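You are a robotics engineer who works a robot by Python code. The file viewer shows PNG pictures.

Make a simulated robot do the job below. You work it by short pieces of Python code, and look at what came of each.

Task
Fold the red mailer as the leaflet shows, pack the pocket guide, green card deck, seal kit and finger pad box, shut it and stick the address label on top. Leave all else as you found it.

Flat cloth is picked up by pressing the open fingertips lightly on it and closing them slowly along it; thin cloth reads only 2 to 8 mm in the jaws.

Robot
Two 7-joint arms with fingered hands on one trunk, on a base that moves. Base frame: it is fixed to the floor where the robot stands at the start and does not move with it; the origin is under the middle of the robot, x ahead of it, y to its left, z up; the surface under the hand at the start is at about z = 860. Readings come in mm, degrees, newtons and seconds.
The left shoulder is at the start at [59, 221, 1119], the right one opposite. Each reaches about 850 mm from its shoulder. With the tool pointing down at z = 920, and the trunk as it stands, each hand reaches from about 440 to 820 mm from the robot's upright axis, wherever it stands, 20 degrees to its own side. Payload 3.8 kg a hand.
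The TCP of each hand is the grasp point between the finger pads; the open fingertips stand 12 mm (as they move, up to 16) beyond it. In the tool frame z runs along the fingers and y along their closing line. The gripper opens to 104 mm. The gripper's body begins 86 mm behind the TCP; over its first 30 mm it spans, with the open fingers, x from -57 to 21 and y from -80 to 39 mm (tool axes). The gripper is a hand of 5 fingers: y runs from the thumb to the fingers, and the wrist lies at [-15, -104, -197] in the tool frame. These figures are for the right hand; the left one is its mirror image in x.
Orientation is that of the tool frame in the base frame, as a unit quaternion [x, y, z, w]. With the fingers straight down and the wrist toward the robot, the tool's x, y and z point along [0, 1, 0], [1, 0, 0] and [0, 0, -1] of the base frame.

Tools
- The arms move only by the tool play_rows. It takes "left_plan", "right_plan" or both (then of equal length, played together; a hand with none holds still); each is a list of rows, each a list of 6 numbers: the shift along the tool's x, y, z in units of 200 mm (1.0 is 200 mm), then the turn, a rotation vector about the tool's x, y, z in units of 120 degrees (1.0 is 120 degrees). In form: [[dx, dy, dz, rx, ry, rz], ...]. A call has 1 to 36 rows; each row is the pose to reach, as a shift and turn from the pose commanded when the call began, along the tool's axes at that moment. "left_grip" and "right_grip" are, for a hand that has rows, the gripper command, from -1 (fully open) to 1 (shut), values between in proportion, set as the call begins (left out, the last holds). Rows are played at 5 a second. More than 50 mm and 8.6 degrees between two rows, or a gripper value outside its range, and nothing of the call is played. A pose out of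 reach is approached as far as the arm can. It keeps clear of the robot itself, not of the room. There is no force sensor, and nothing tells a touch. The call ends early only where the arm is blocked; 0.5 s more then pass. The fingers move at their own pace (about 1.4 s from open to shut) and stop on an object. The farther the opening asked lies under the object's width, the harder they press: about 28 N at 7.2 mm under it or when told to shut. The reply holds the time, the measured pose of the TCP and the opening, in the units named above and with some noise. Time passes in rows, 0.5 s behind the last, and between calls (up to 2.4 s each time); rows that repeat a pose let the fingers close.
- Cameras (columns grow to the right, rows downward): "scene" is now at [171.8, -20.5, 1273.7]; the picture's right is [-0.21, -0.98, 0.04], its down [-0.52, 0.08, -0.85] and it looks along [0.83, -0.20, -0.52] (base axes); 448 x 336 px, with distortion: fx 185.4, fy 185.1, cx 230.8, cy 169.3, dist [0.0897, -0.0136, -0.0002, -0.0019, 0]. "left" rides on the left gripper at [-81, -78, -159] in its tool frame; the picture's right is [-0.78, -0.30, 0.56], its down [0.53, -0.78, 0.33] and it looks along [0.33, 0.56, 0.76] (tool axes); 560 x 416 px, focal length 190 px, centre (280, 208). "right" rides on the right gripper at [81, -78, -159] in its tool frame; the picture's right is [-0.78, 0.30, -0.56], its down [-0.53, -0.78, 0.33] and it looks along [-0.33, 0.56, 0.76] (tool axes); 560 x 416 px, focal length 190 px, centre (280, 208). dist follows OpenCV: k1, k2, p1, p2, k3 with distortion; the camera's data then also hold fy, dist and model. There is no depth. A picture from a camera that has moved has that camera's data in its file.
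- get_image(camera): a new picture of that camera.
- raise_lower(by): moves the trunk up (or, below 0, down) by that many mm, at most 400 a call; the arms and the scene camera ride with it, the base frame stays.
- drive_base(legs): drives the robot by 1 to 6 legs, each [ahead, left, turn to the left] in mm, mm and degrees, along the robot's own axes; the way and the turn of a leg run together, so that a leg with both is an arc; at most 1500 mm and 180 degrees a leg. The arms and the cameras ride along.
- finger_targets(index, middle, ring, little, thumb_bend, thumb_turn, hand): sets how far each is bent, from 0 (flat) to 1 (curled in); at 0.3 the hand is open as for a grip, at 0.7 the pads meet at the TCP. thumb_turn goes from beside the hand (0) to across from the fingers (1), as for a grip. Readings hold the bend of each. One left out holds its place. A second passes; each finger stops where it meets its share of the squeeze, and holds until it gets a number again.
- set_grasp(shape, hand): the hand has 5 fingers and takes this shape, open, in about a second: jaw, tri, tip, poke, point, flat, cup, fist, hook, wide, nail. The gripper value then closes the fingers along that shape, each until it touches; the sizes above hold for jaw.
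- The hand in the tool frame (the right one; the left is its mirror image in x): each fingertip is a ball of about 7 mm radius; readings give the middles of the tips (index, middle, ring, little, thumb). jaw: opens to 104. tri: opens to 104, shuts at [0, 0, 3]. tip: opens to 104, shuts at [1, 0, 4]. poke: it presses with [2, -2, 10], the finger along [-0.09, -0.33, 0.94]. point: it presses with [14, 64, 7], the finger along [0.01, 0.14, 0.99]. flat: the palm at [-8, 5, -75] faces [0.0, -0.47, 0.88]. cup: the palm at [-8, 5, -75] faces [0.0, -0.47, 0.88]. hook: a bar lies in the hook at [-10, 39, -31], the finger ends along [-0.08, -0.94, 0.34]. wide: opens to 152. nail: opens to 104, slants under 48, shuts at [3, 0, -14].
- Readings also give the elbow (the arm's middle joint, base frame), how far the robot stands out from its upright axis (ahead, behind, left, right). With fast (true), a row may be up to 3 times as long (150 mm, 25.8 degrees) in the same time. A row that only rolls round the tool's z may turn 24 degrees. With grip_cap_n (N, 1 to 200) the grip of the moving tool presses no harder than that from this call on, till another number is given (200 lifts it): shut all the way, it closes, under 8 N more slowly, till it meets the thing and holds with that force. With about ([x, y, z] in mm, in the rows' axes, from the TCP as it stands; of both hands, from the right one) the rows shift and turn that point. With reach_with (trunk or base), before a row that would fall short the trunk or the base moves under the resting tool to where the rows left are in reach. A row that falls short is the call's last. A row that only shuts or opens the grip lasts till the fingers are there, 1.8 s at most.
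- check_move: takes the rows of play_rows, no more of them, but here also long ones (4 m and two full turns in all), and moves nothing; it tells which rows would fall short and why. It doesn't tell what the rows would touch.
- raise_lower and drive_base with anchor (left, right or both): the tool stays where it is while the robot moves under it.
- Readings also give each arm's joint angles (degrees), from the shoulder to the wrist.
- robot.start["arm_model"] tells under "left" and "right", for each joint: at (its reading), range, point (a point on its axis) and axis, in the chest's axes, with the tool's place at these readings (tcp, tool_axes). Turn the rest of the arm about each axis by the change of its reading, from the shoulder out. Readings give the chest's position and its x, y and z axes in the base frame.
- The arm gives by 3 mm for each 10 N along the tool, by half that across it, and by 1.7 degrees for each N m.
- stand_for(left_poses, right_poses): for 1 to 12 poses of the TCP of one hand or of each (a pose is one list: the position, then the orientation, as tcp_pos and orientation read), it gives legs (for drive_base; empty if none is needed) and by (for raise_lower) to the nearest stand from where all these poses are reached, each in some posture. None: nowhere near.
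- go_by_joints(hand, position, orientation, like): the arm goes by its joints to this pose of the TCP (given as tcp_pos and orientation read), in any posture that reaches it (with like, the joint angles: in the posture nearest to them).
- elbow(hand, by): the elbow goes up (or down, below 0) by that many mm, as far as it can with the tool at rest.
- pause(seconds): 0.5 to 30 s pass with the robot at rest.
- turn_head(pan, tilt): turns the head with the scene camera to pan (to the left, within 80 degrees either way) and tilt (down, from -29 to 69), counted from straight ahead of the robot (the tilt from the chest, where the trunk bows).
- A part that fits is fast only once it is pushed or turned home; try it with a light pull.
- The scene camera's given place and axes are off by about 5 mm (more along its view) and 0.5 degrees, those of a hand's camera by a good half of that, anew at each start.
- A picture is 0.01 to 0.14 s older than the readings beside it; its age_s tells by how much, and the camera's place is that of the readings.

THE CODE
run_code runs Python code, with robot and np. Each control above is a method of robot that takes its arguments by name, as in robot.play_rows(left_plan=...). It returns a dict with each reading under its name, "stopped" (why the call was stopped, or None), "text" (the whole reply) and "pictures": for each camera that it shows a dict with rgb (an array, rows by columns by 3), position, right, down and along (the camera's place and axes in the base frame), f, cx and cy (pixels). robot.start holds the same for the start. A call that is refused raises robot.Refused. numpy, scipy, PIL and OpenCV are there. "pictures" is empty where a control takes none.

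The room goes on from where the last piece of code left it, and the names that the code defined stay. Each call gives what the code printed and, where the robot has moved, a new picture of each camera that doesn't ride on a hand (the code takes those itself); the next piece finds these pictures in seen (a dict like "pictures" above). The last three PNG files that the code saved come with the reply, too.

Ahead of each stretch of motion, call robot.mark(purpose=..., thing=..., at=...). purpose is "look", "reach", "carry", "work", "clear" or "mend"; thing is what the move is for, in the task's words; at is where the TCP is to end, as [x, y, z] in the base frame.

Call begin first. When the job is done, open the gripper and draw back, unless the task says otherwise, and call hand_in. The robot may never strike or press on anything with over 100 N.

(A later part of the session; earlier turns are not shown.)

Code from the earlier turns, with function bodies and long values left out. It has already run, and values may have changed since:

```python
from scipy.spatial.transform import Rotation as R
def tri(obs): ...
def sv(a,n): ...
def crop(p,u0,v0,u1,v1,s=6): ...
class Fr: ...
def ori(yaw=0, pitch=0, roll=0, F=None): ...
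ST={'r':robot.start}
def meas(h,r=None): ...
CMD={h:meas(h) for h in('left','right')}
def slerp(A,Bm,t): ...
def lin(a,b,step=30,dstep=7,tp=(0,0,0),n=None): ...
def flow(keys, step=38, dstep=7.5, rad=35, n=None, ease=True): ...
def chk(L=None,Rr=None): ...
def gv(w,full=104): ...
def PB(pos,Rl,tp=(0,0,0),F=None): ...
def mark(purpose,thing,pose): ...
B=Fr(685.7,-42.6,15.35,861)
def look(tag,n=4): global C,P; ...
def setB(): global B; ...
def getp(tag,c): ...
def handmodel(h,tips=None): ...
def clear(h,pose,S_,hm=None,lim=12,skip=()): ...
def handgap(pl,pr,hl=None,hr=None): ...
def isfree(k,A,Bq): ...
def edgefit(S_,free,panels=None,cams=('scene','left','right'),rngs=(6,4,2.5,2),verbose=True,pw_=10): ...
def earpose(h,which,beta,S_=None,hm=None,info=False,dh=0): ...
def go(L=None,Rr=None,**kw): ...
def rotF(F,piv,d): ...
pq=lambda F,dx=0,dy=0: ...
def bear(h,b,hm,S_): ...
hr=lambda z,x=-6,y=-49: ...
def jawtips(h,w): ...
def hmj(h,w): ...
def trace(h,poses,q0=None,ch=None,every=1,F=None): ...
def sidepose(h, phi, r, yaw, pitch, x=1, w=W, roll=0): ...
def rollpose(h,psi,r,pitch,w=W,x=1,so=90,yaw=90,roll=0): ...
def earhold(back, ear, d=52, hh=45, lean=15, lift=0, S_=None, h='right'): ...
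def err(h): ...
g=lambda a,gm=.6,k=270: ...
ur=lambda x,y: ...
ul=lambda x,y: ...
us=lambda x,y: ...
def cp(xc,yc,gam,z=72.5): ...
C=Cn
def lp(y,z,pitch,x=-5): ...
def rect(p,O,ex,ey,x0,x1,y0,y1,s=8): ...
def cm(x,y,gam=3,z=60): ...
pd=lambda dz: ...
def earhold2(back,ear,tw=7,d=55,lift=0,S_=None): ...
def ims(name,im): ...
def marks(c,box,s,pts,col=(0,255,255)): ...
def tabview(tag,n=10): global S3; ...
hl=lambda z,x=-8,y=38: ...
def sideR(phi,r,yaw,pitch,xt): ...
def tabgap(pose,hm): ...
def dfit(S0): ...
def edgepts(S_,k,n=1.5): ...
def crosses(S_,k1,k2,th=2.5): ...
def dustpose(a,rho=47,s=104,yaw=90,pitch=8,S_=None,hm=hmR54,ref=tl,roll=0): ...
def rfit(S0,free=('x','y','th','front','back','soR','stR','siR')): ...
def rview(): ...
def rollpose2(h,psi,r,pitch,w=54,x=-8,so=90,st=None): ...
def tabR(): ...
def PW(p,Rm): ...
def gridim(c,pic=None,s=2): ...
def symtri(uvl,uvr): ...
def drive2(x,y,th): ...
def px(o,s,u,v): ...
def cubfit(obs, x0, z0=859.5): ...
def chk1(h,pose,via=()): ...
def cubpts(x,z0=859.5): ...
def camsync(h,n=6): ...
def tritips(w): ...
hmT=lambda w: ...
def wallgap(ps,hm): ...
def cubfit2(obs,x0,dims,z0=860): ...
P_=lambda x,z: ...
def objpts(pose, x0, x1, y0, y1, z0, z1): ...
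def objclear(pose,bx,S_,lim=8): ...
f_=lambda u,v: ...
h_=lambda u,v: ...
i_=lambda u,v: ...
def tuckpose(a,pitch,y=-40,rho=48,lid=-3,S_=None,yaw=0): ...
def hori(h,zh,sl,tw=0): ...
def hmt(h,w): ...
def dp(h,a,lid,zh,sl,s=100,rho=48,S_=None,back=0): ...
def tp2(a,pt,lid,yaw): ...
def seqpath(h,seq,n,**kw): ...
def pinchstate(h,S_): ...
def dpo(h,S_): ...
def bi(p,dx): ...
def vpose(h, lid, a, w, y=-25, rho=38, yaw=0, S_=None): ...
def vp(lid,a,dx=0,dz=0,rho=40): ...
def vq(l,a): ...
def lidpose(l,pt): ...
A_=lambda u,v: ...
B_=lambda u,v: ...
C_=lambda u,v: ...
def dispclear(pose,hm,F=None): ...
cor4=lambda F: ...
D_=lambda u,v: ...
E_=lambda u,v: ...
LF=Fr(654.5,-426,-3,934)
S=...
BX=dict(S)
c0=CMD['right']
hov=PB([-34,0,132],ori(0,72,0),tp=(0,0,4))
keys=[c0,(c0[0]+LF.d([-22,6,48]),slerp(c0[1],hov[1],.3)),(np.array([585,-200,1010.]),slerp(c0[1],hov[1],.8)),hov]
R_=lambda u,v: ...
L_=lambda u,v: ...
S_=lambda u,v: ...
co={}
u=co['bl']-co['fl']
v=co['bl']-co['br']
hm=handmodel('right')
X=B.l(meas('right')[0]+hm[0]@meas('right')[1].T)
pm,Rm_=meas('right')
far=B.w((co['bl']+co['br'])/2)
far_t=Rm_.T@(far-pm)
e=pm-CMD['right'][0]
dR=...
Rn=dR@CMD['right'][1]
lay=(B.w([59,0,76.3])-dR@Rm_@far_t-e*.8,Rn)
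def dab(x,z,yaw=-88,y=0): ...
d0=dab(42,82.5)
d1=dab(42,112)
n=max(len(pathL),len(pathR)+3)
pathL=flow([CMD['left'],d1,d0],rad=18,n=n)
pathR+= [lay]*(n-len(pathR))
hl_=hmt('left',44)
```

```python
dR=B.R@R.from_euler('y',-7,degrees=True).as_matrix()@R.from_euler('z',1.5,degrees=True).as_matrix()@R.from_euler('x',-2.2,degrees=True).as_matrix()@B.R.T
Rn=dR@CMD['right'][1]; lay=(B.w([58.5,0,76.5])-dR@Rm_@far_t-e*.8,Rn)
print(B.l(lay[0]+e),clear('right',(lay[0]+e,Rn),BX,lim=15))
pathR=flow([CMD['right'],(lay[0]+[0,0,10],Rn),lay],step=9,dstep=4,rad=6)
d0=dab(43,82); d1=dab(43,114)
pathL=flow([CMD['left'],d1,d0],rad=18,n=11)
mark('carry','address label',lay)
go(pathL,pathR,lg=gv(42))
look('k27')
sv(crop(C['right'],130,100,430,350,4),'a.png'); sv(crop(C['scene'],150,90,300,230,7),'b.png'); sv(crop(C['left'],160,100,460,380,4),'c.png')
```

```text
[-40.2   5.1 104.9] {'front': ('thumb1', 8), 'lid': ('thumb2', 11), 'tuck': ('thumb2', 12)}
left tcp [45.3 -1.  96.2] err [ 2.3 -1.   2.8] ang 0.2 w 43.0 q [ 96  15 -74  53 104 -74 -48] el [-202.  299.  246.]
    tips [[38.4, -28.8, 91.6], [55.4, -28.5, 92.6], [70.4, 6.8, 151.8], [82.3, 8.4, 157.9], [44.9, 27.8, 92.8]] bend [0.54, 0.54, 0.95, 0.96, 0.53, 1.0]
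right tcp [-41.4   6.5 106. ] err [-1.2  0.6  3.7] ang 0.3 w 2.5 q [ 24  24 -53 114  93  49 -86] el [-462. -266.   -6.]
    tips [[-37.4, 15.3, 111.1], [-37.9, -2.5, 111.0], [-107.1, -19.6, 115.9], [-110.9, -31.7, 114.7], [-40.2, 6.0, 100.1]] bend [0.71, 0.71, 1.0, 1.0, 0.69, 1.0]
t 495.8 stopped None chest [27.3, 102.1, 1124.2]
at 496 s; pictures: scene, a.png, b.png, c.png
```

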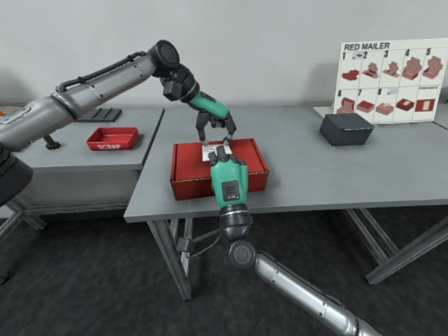

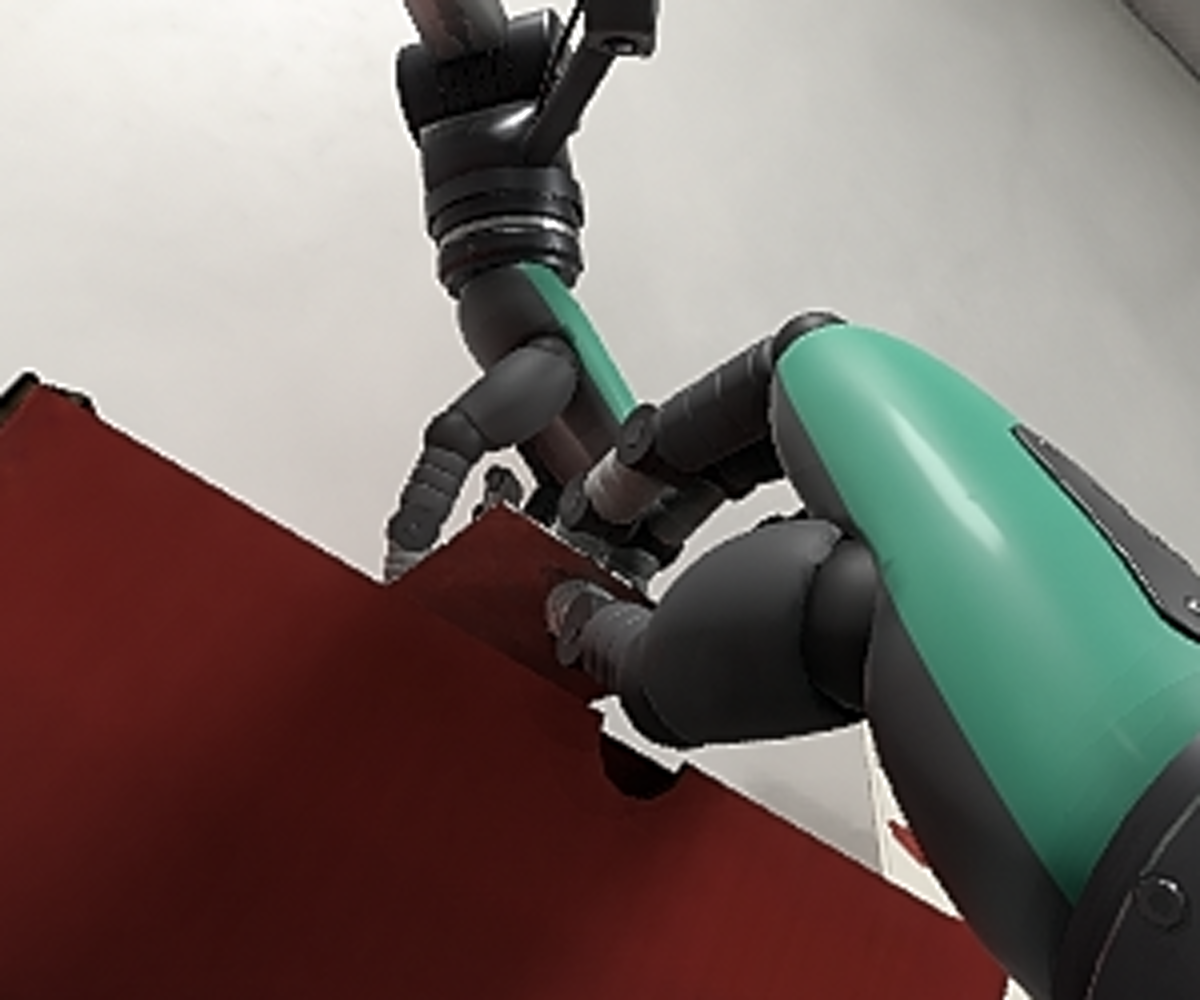

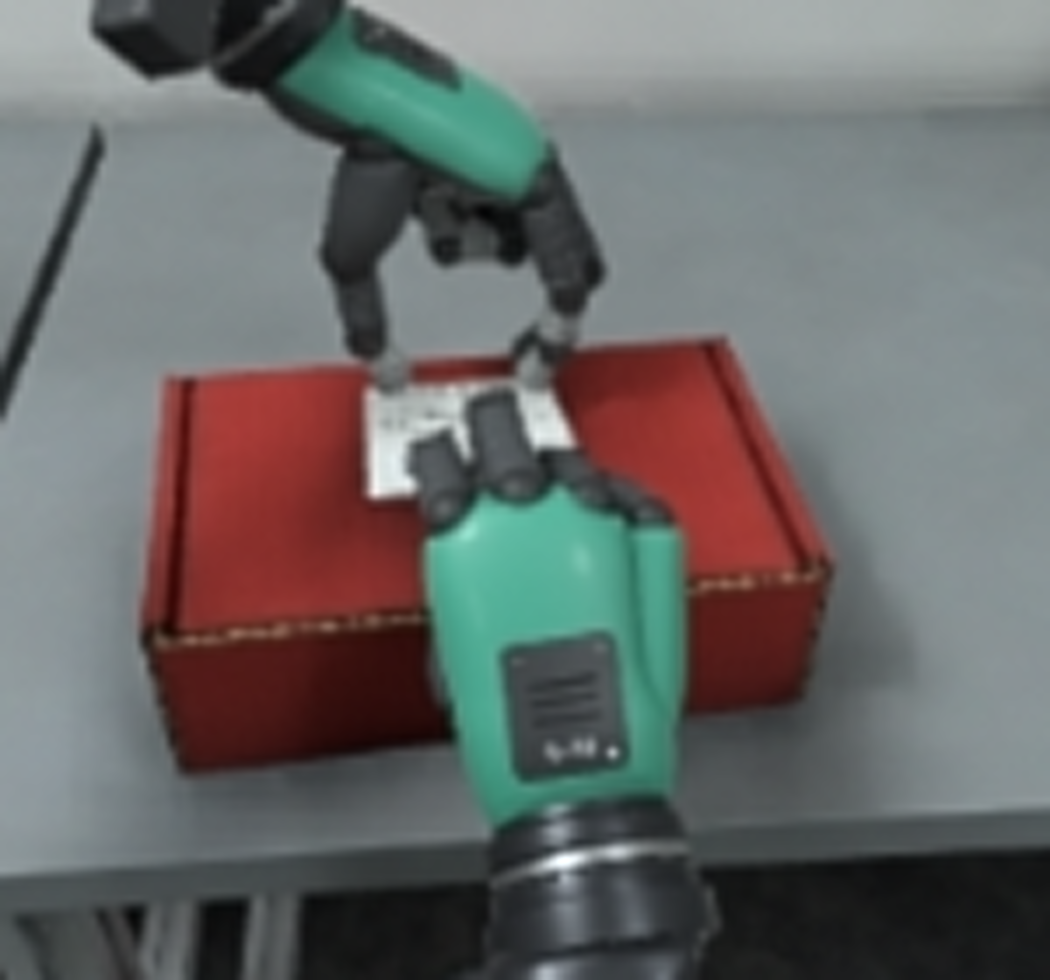

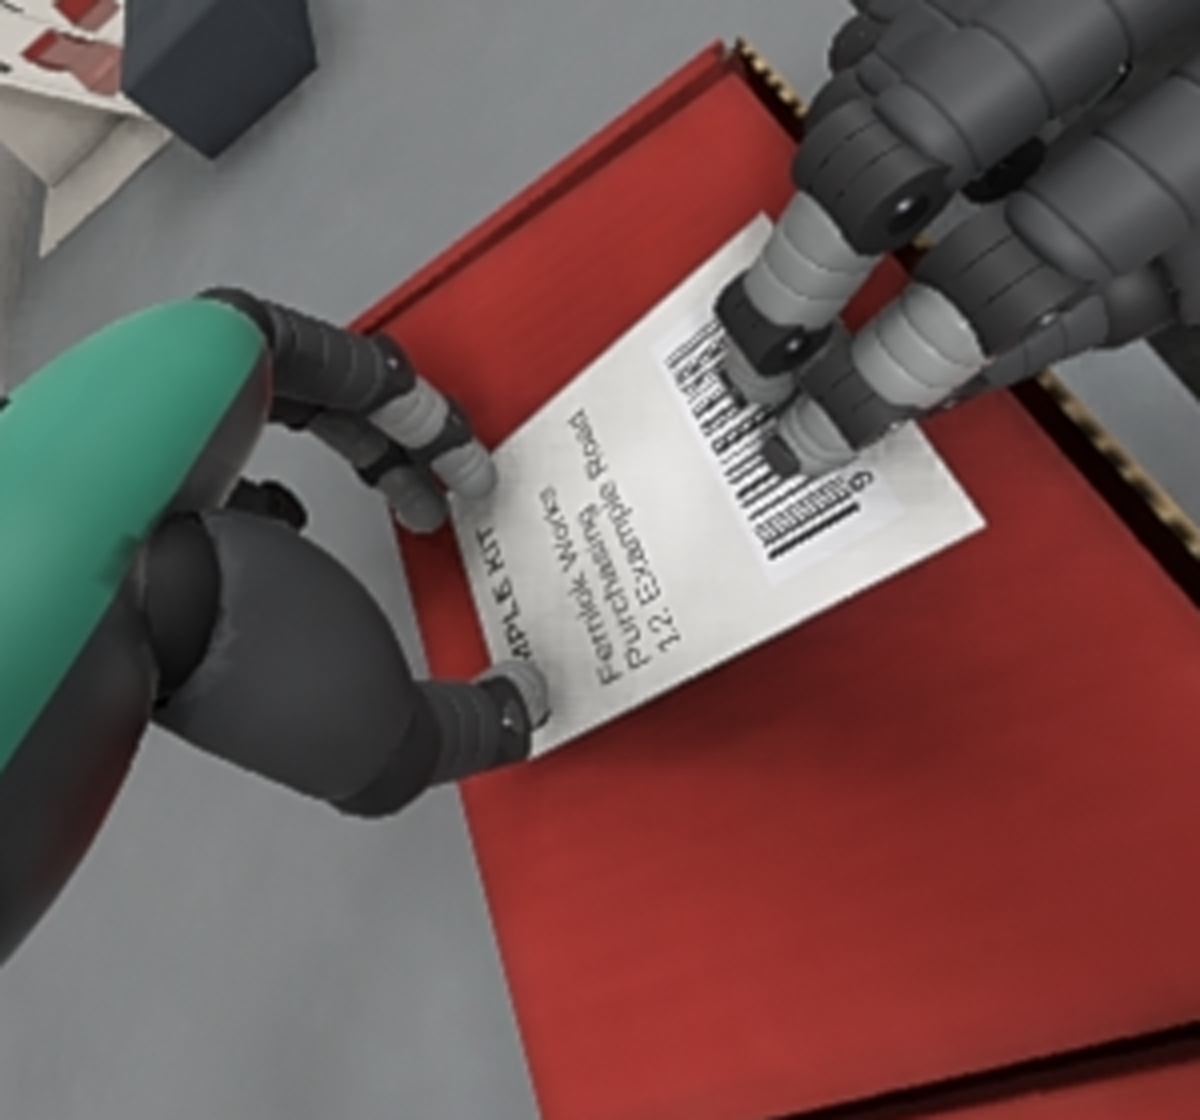

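```python
c0=CMD['right']; r1=(c0[0]+[0,0,3],c0[1]); r2=(c0[0]+B.d([-38,0,9]),c0[1]); r3=(c0[0]+B.d([-62,-10,22]),c0[1])
pathR=[r1,r1]+flow([r1,r2,r3],step=14,rad=10)
hm=hmt('right',16)
for p in pathR: print(B.l(p[0]+e).round(),clear('right',(p[0]+e,p[1]),BX,hm,lim=12))
a=dab(41,78.5); b=dab(41,71)
pathL=[a]*5+lin(a,b,n=3)
mark('work','address label',b)
go(pathL,pathR,rg=gv(16))
look('k28')
sv(crop(C['scene'],150,90,300,230,7),'b.png'); sv(crop(C['left'],160,100,460,380,4),'c.png')
```

```text
[-40.   5. 108.] {'front': ('thumb1', 6), 'lid': ('thumb2', 7), 'tuck': ('thumb2', 8)}
[-40.   5. 108.] {'front': ('thumb1', 6), 'lid': ('thumb2', 7), 'tuck': ('thumb2', 8)}
[-46.   5. 109.] {'front': ('thumb2', 7), 'lid': ('thumb2', 7), 'tuck': ('thumb2', 9)}
[-56.   5. 110.] {'front': ('thumb2', 8), 'lid': ('thumb3', 10), 'tuck': ('thumb3', 11)}
[-67.   5. 112.] {'front': ('thumb3', 11), 'lid': ('thumb3', 12)}
[-79.   4. 115.] {}
[-89.   0. 120.] {}
[-98.  -3. 125.] {}
[-102.   -5.  127.] {}
left tcp [43.3 -1.6 89.5] err [ 2.3 -1.6  7.1] ang 0.2 w 39.1 q [ 95  16 -74  54 104 -73 -48] el [-203.  302.  242.]
    tips [[36.7, -27.1, 86.8], [52.3, -26.5, 86.0], [68.3, 5.6, 146.9], [78.8, 7.0, 154.0], [43.6, 22.1, 87.4]] bend [0.57, 0.57, 0.97, 0.98, 0.56, 1.0]
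right tcp [-104.1   -2.   127.5] err [-1.9  2.1  3.2] ang 0.4 w 17.3 q [ 17  29 -53 128  93  51 -93] el [-503. -286.   -5.]
    tips [[-97.9, 6.5, 141.9], [-97.4, -10.5, 141.1], [-160.2, -28.2, 131.0], [-165.8, -38.6, 133.1], [-104.1, -1.8, 111.9]] bend [0.64, 0.64, 0.95, 0.96, 0.63, 1.0]
t 498.1 stopped None chest [26.1, 102.9, 1124.2]
at 498 s; pictures: scene, b.png, c.png
```

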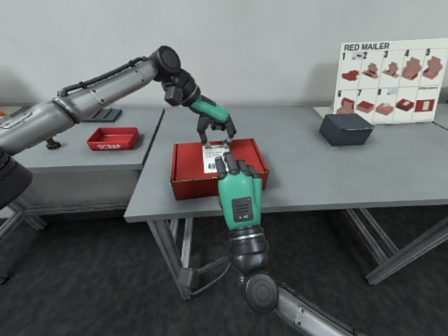

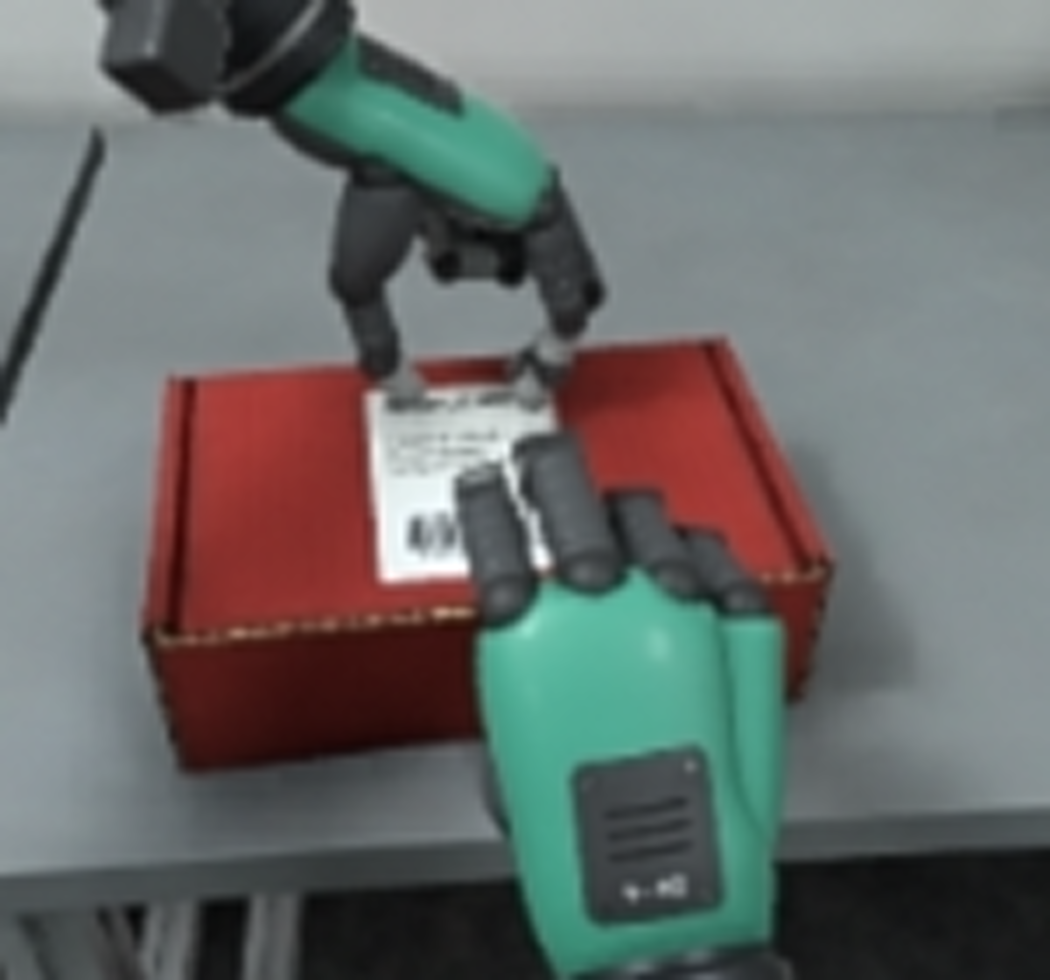

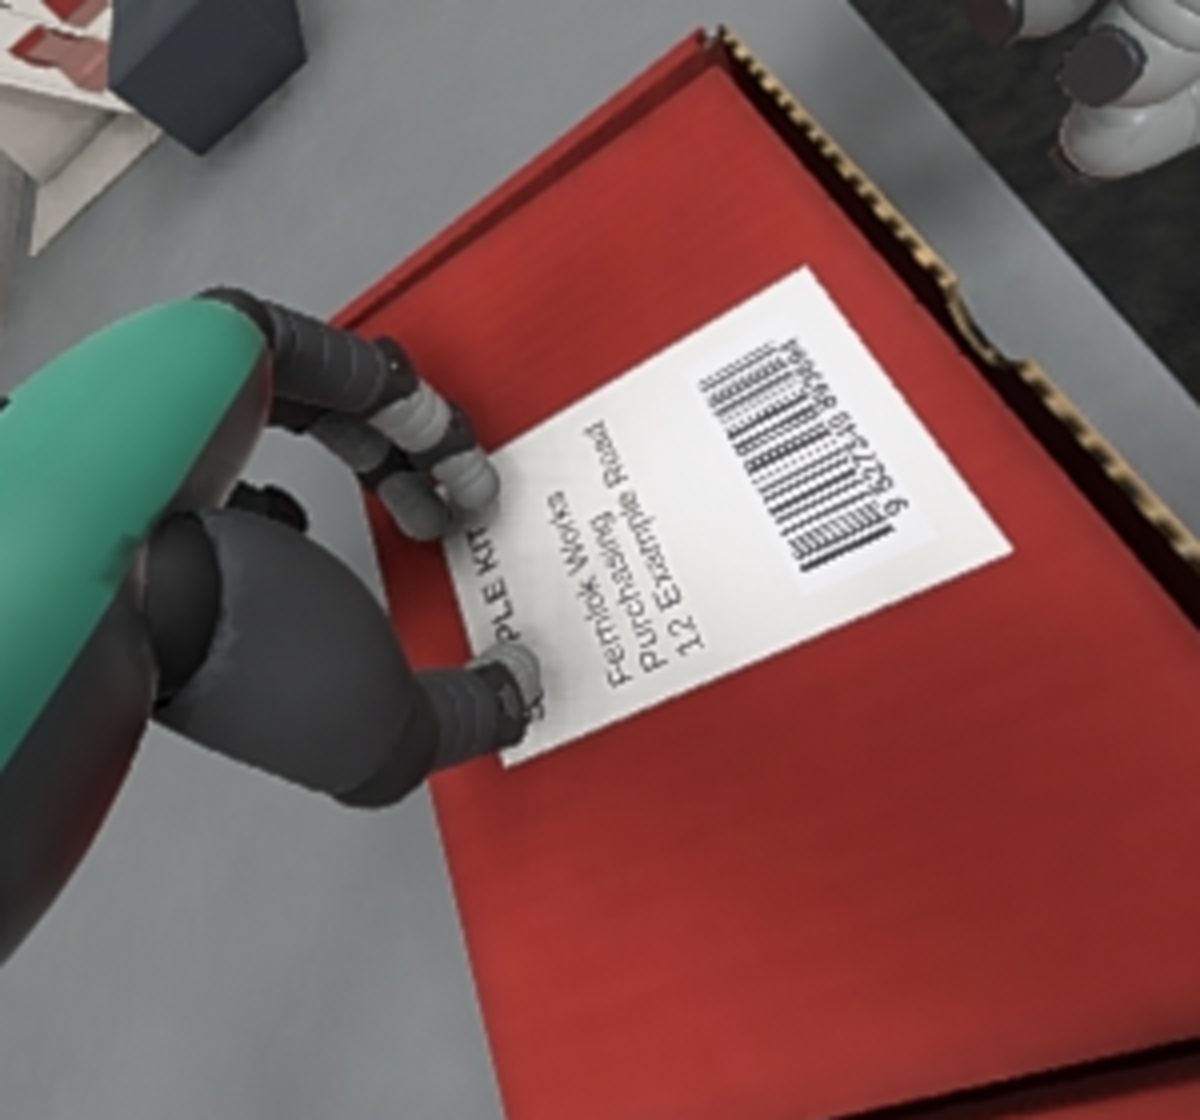

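```python
c0=CMD['right']; rest=PB([-95,-270,165],ori(5,50,0))
pathR=flow([c0,(c0[0]+B.d([-5,-60,22]),slerp(c0[1],rest[1],.25)),rest],step=36)
L0=CMD['left']
def hop(a,x,z): 
    xa=B.l(a[0])[0]; return flow([a,dab(xa-3,88),dab(x+3,88),dab(x,z)],n=6,rad=8)+[dab(x,z)]*3
pathL=[L0]+hop(L0,-1,69.5); pathL+=hop(pathL[-1],-42,68.5)
n=len(pathL); pr2=pathR+[rest]*(n-len(pathR))
print(min(handgap(a,b)[2] for a,b in zip(pathL,pr2)),[clear('right',p,BX,lim=12) for p in pathR])
mark('work','address label',pathL[-1])
go(pathL,pathR,rg=gv(70))
look('k29')
sv(crop(C['scene'],150,90,300,230,7),'b.png'); sv(crop(C['left'],160,100,460,380,4),'c.png')
```

```text
110 [{}, {}, {}, {}, {}, {}, {}, {}, {}, {}]
Traceback (most recent call last):
  File "code254", line 10, in <module>
    go(pathL,pathR,rg=gv(70))
    ~~^^^^^^^^^^^^^^^^^^^^^^^
  File "code59", line 10, in go
    return _go(out['left'] or None,out['right'] or None,**kw)
  File "code19", line 8, in go
    if 'every row is in reach' not in t: raise RuntimeError('not played: '+t)
                                         ^^^^^^^^^^^^^^^^^^^^^^^^^^^^^^^^^^^^
RuntimeError: not played: right hand would fall short: row 4, 5, 6, 7, 8, 9, 10, 11, 12, 13, 14 (row 4: joint 4 at its end (1 is at the shoulder); short by 4.0 mm and 1.0 degrees; another posture of the arm reaches the last pose; with reach_with the robot looks for a place from which the rows are in reach)
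left fingertips at the last pose, as now bent (base frame): [[538.0, 28.0, 938.0], [555.0, 29.0, 938.0], [569.0, 61.0, 999.0], [579.0, 63.0, 1006.0], [543.0, 76.0, 939.0]]
right fingertips at the last pose, as now bent (base frame): [[506.0, -209.0, 1035.0], [508.0, -226.0, 1035.0], [450.0, -249.0, 1056.0], [446.0, -260.0, 1059.0], [486.0, -219.0, 1012.0]]
at 498 s; pictures: scene
```

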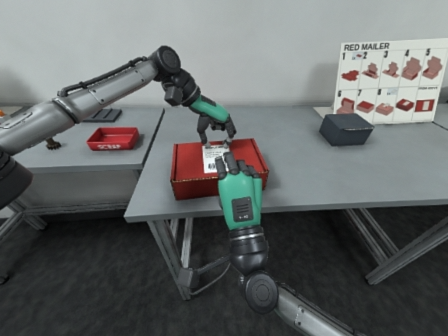

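```python
rest=PB([-25,-280,165],ori(8,55,0))
pathR=flow([c0,(c0[0]+B.d([35,-85,25]),slerp(c0[1],rest[1],.25)),rest],step=38)
pathL=[L0]*2+hop(L0,-1,69.5); pathL+=hop(pathL[-1],-42,68.5)
n=len(pathL); pr2=pathR+[rest]*(n-len(pathR)); hm=hmt('right',70)
gp=min(handgap(a,b,None,hm)[2] for a,b in zip(pathL,pr2)); cl=[clear('right',p,BX,hm,lim=10) for p in pathR]; print(gp,cl)
assert gp>30 and all(v[1]>4 for c in cl for v in c.values())
mark('work','address label',pathL[-1])
go(pathL,pathR,rg=gv(70))
look('k29')
sv(crop(C['scene'],150,90,300,230,7),'b.png'); sv(crop(C['left'],160,100,460,380,4),'c.png')
```

```text
81 [{}, {}, {}, {}, {}, {}, {}, {}, {}, {}]
left tcp [-40.5  -1.4  86.1] err [ 1.5 -1.4  6.2] ang 0.6 w 42.4 q [ 93  29 -76  85 100 -67 -31] el [-218.  367.  230.]
    tips [[-48.7, -29.3, 81.9], [-30.5, -29.1, 83.5], [-16.9, 5.8, 142.9], [-4.1, 7.2, 147.8], [-41.6, 28.0, 83.9]] bend [0.54, 0.54, 0.95, 0.96, 0.53, 1.0]
right tcp [ -27.5 -279.9  168.9] err [-2.5  0.1  3.9] ang 0.4 w 69.0 q [ -9  86   9 124 150  22 -68] el [-545. -456.  234.]
    tips [[-1.1, -268.8, 201.6], [1.1, -285.7, 202.2], [-74.3, -311.9, 194.1], [-77.4, -322.9, 198.0], [-49.2, -282.9, 132.4]] bend [0.43, 0.43, 0.95, 0.96, 0.44, 0.99]
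t 503.2 stopped None chest [26.3, 102.6, 1123.8]
at 503 s; pictures: scene, b.png, c.png
```

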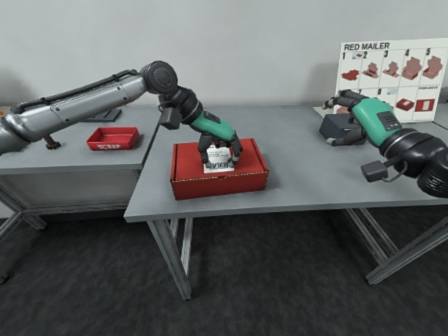

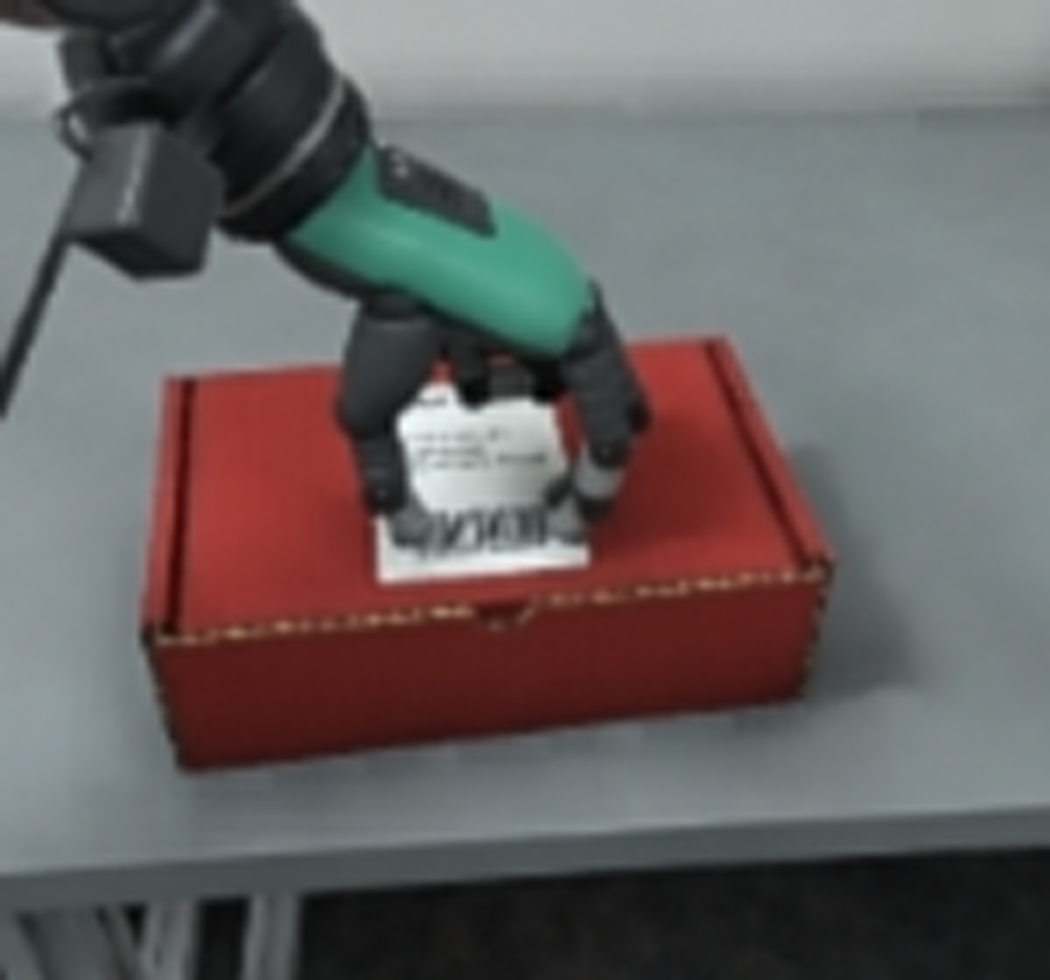

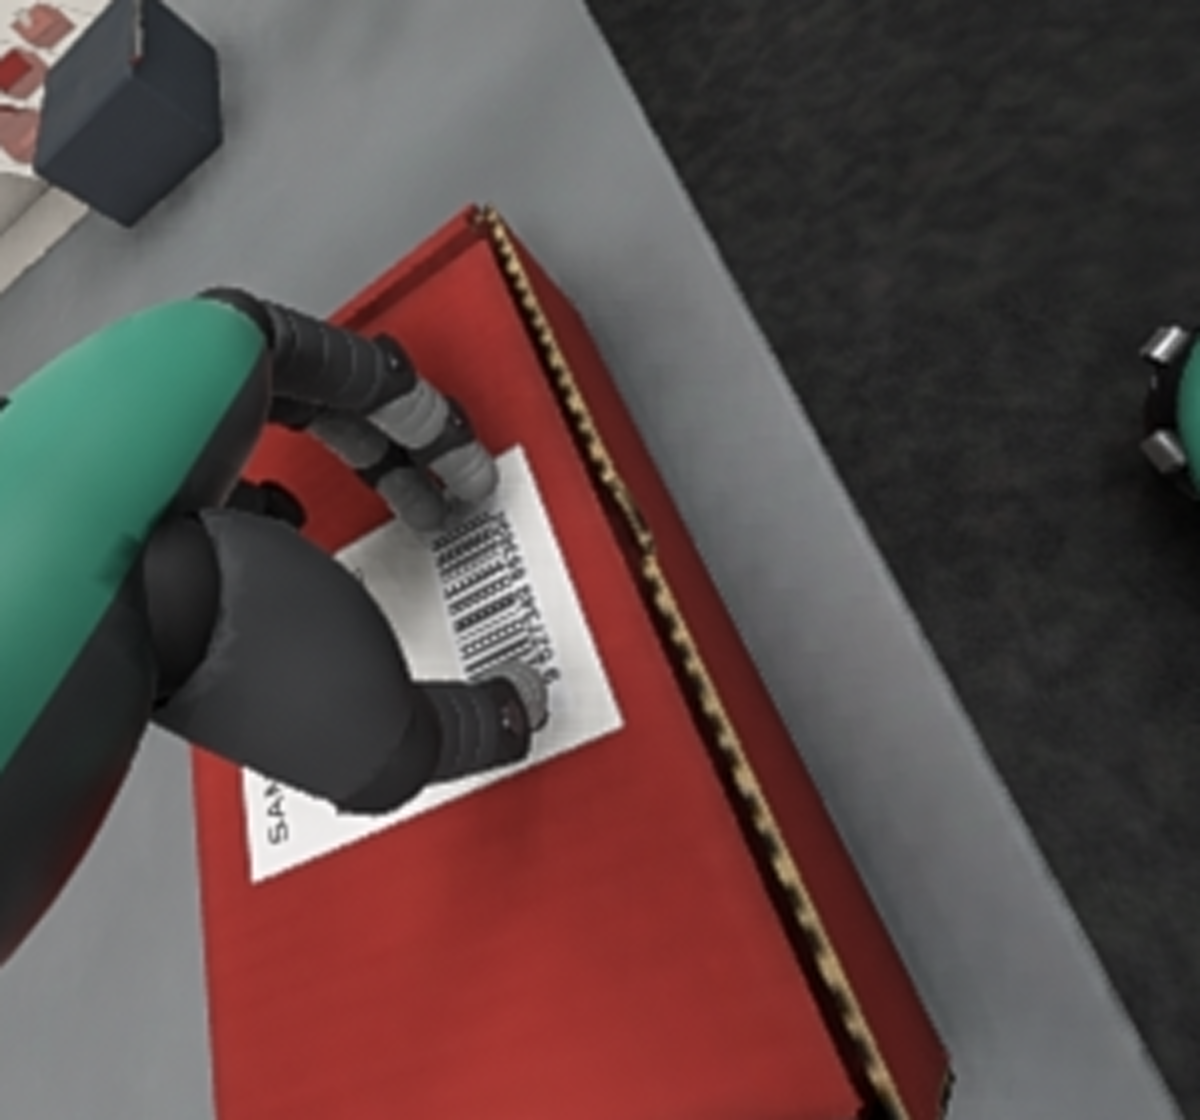

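```python
L0=CMD['left']; u0=dab(-40,90)
mark('work','address label',dab(1,68))
go(flow([L0,u0,dab(-25,92)],n=3),None,quiet=True)
go(flow([CMD['left'],dab(1,90),dab(1,68)],n=5,rad=8)+[dab(1,68)]*4,None,lg=gv(8))
restL=PB([-60,260,190],ori(-55,12,0)); L1=dab(1,125)
mark('clear','address label',restL)
go(flow([CMD['left'],dab(1,100)],n=2),None,quiet=True)
go(flow([CMD['left'],dab(-3,140,y=25),restL],rad=25),[CMD['right']],lg=-1,rg=-1)
look('k30')
sv(crop(C['scene'],150,90,300,230,7),'b.png'); sv(crop(C['left'],0,0,560,416,2),'c.png'); sv(crop(C['scene'],0,0,448,336,2),'a.png')
```

```text
left tcp [ 1.9 -0.9 87.9] err [ 0.9 -0.9  8.5] ang 0.6 w 8.0 q [ 94  24 -75  72 103 -69 -39] el [-210.  341.  233.]
    tips [[-6.0, -9.6, 85.1], [11.4, -11.0, 84.7], [25.5, 7.4, 144.9], [37.2, 8.6, 152.0], [2.0, 6.2, 84.9]] bend [0.7, 0.69, 0.96, 0.98, 0.68, 1.0]
right tcp [ -27.5 -279.   169.6] err [-2.5  1.   4.6] ang 0.5 w 69.0 q [ -9  86   9 125 150  22 -68] el [-544. -454.  232.]
    tips [[-1.1, -267.9, 202.3], [1.1, -284.8, 202.9], [-74.2, -311.1, 194.7], [-77.3, -322.1, 198.6], [-49.1, -282.0, 133.1]] bend [0.43, 0.43, 0.95, 0.96, 0.44, 0.99]
t 506.7 stopped None chest [24.7, 103.1, 1123.2]
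left tcp [-58.7 258.9 192.2] err [ 1.3 -1.1  2.2] ang 0.3 w 95.6 q [ 94  80 -65 112 111 -61 -19] el [-391.  552.  259.]
    tips [[-33.4, 207.2, 202.3], [-17.9, 216.3, 201.2], [-49.4, 288.3, 244.5], [-40.7, 297.2, 251.6], [-90.9, 306.1, 179.0]] bend [0.31, 0.3, 0.95, 0.96, 0.34, 0.97]
right tcp [ -27.6 -280.   168.2] err [-2.6  0.   3.2] ang 0.5 w 103.8 q [-10  85  11 125 152  22 -70] el [-547. -458.  224.]
    tips [[6.1, -266.4, 214.6], [9.8, -283.6, 215.1], [-74.3, -312.2, 193.3], [-77.4, -323.1, 197.2], [-59.3, -283.6, 118.8]] bend [0.3, 0.3, 0.95, 0.96, 0.3, 0.97]
t 510.7 stopped None chest [27.5, 103.0, 1123.2]
at 513 s; pictures: scene, b.png, c.png, a.png
```

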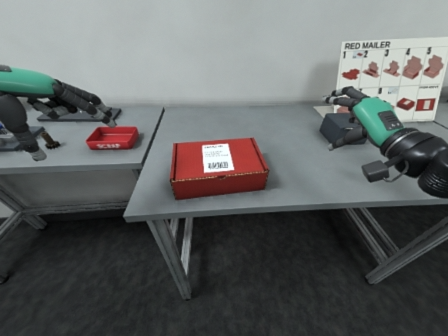

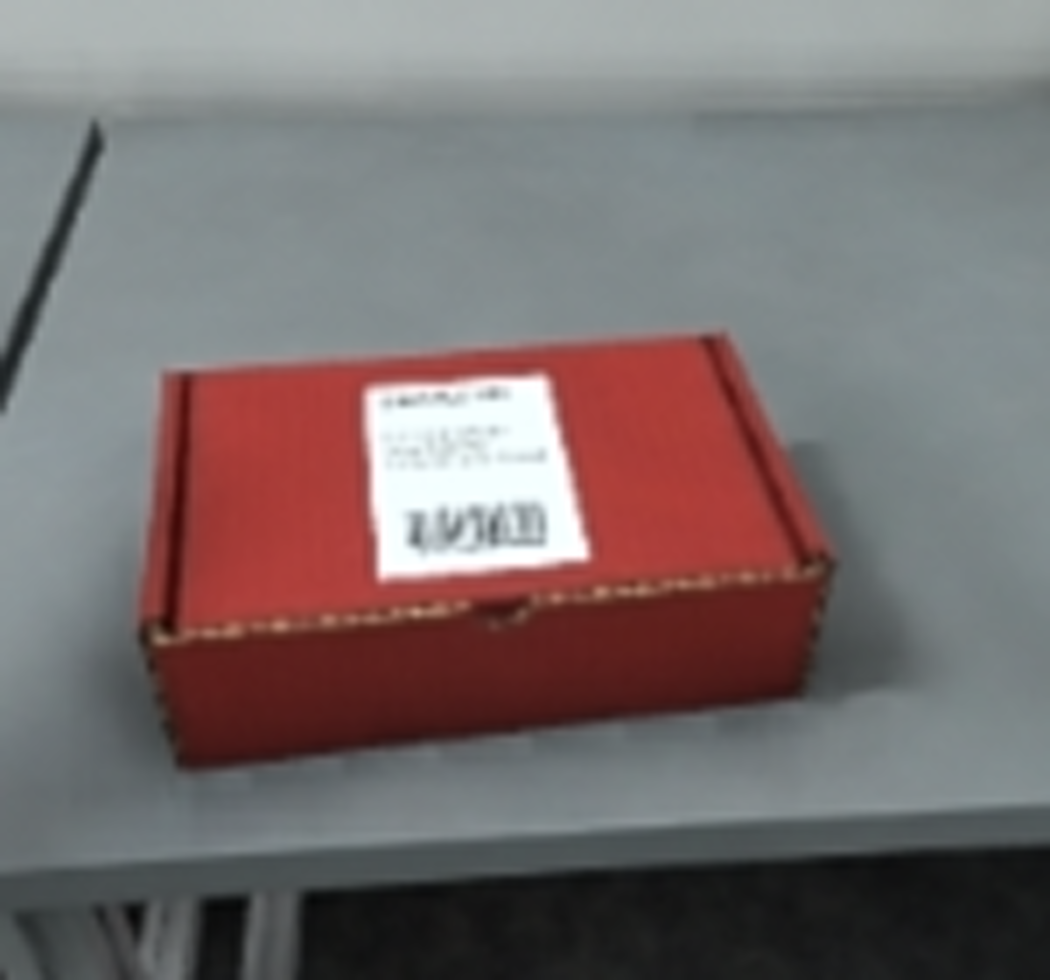

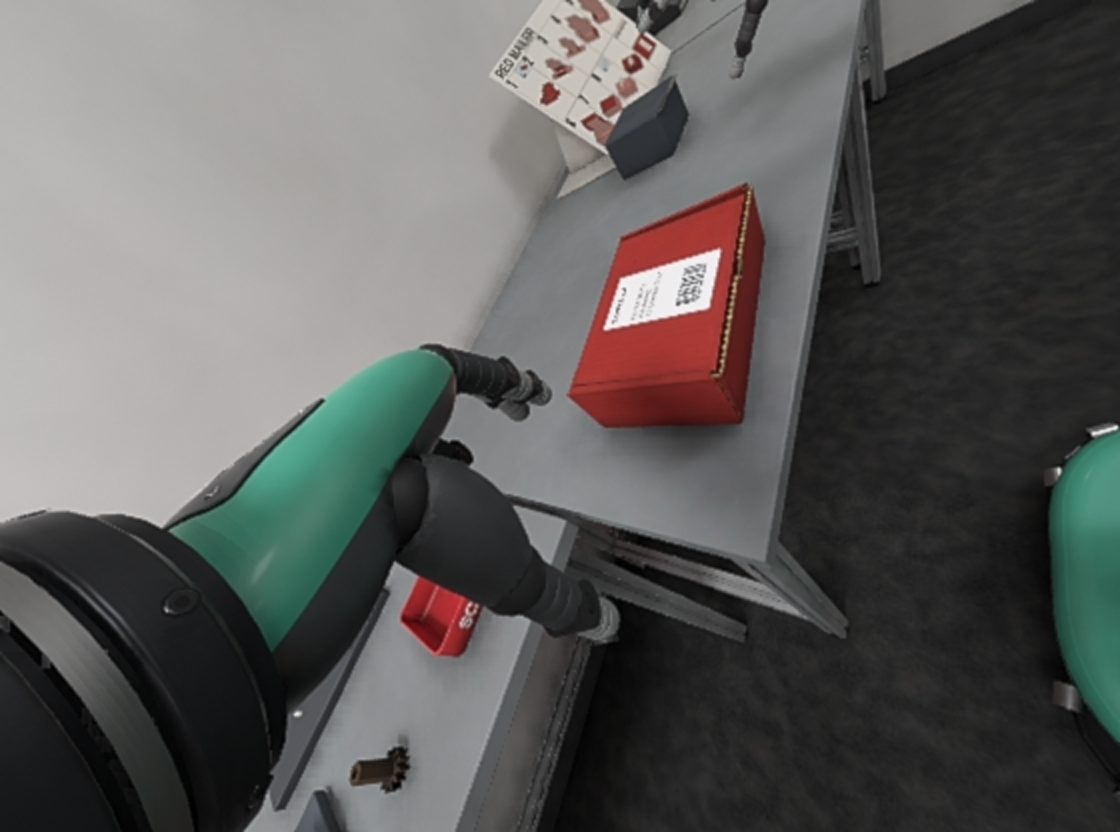

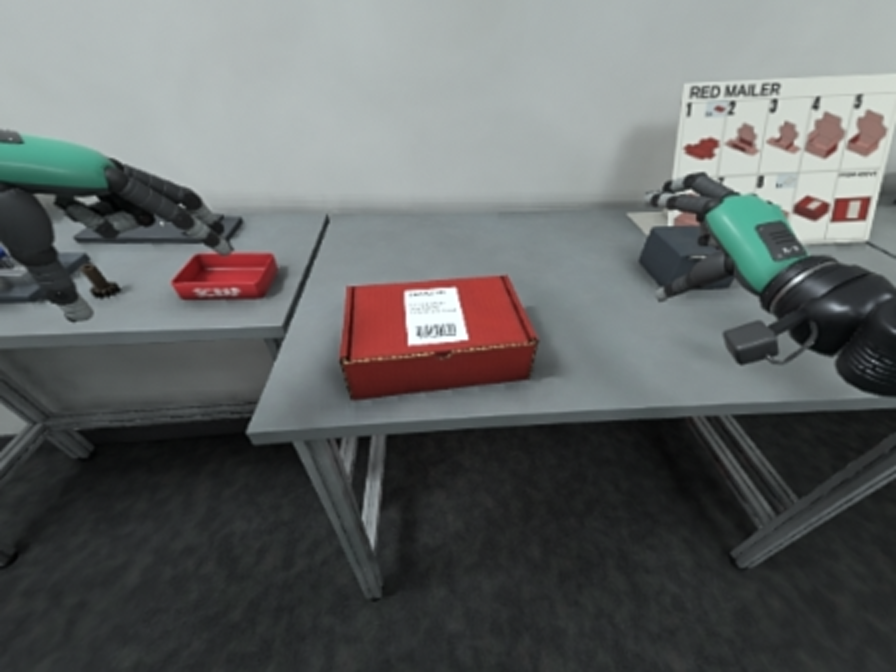

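```python
old={c:C[c] for c in C}
ST['r']=robot.pause(seconds=6); look('k31')
a=crop(old['left'],270,80,400,225,4); b=crop(C['left'],270,80,400,225,4)
sv(np.hstack([a,b]),'a.png')
sv(np.hstack([crop(old['scene'],160,125,280,210,5),crop(C['scene'],160,125,280,210,5)]),'b.png')
sv(crop(getp('k9','scene'),335,30,448,130,9),'c.png')
```

```text
at 523 s; pictures: scene, a.png, b.png, c.png
```

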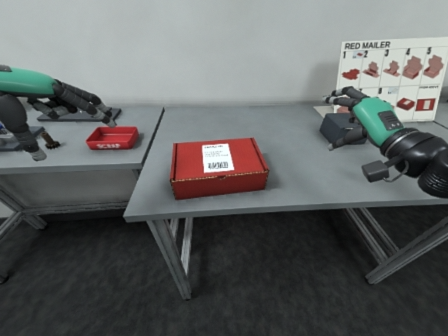

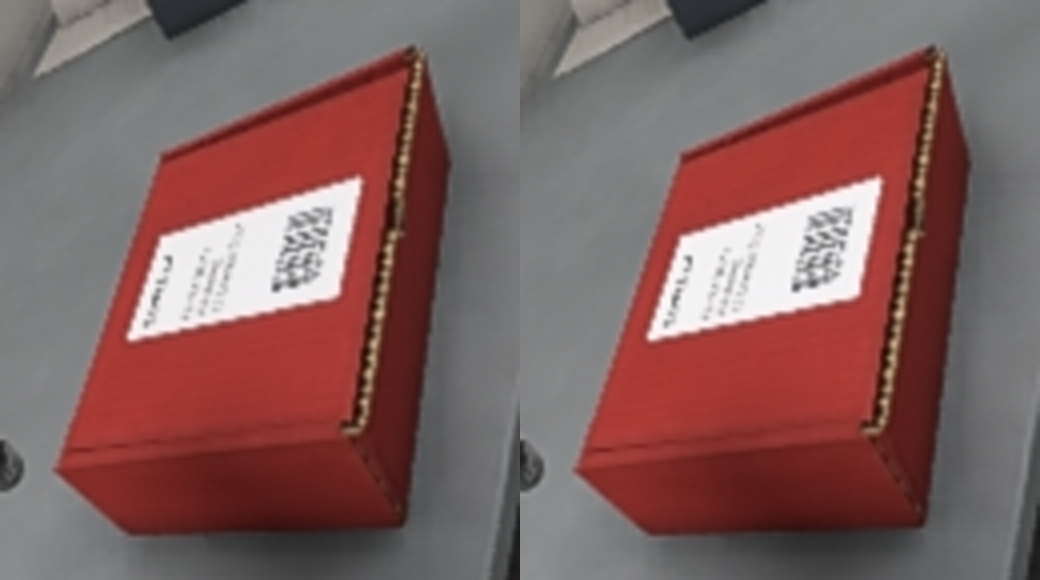

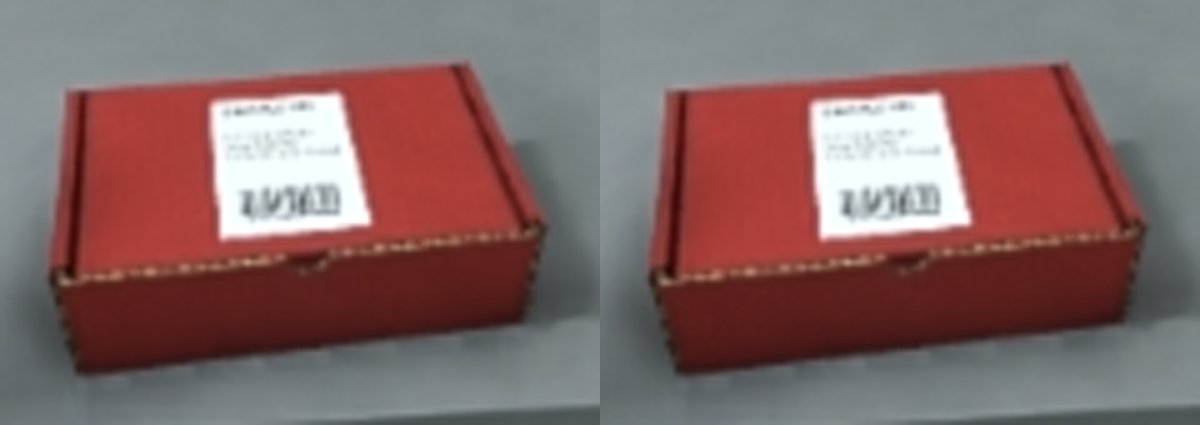

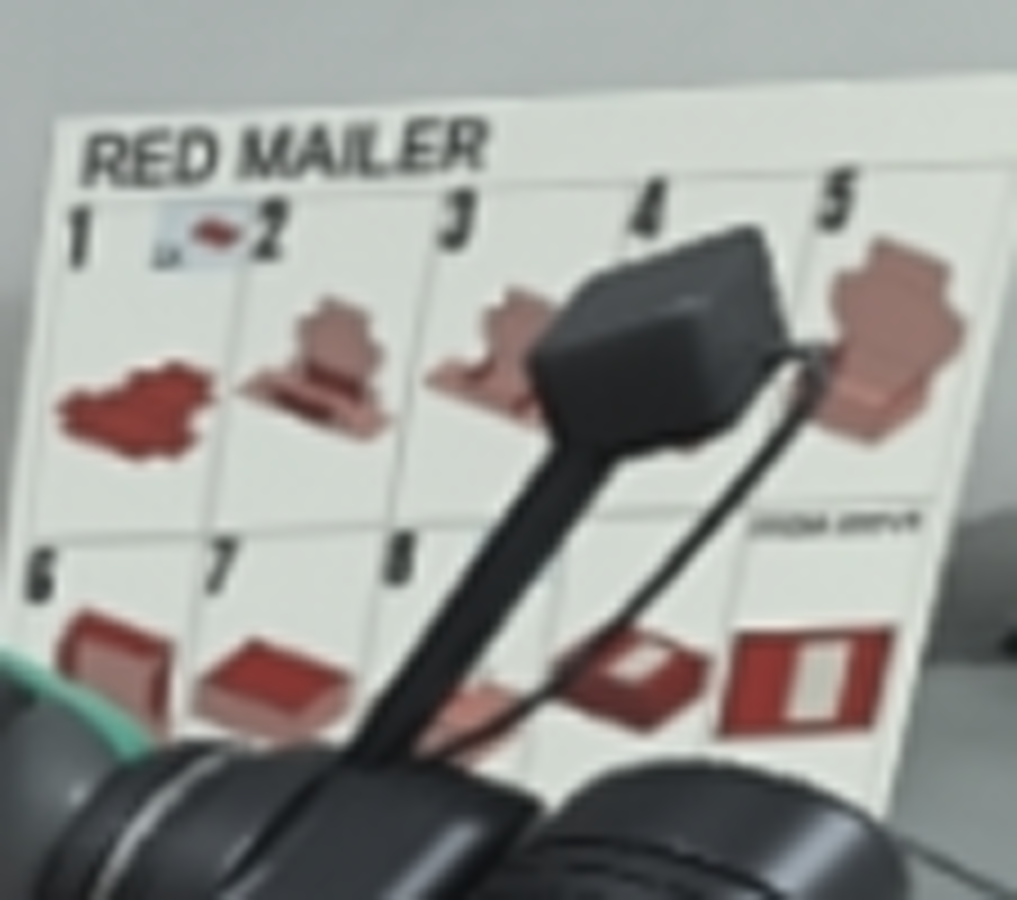

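Request:
hand_in()

```text
Handed in.
```

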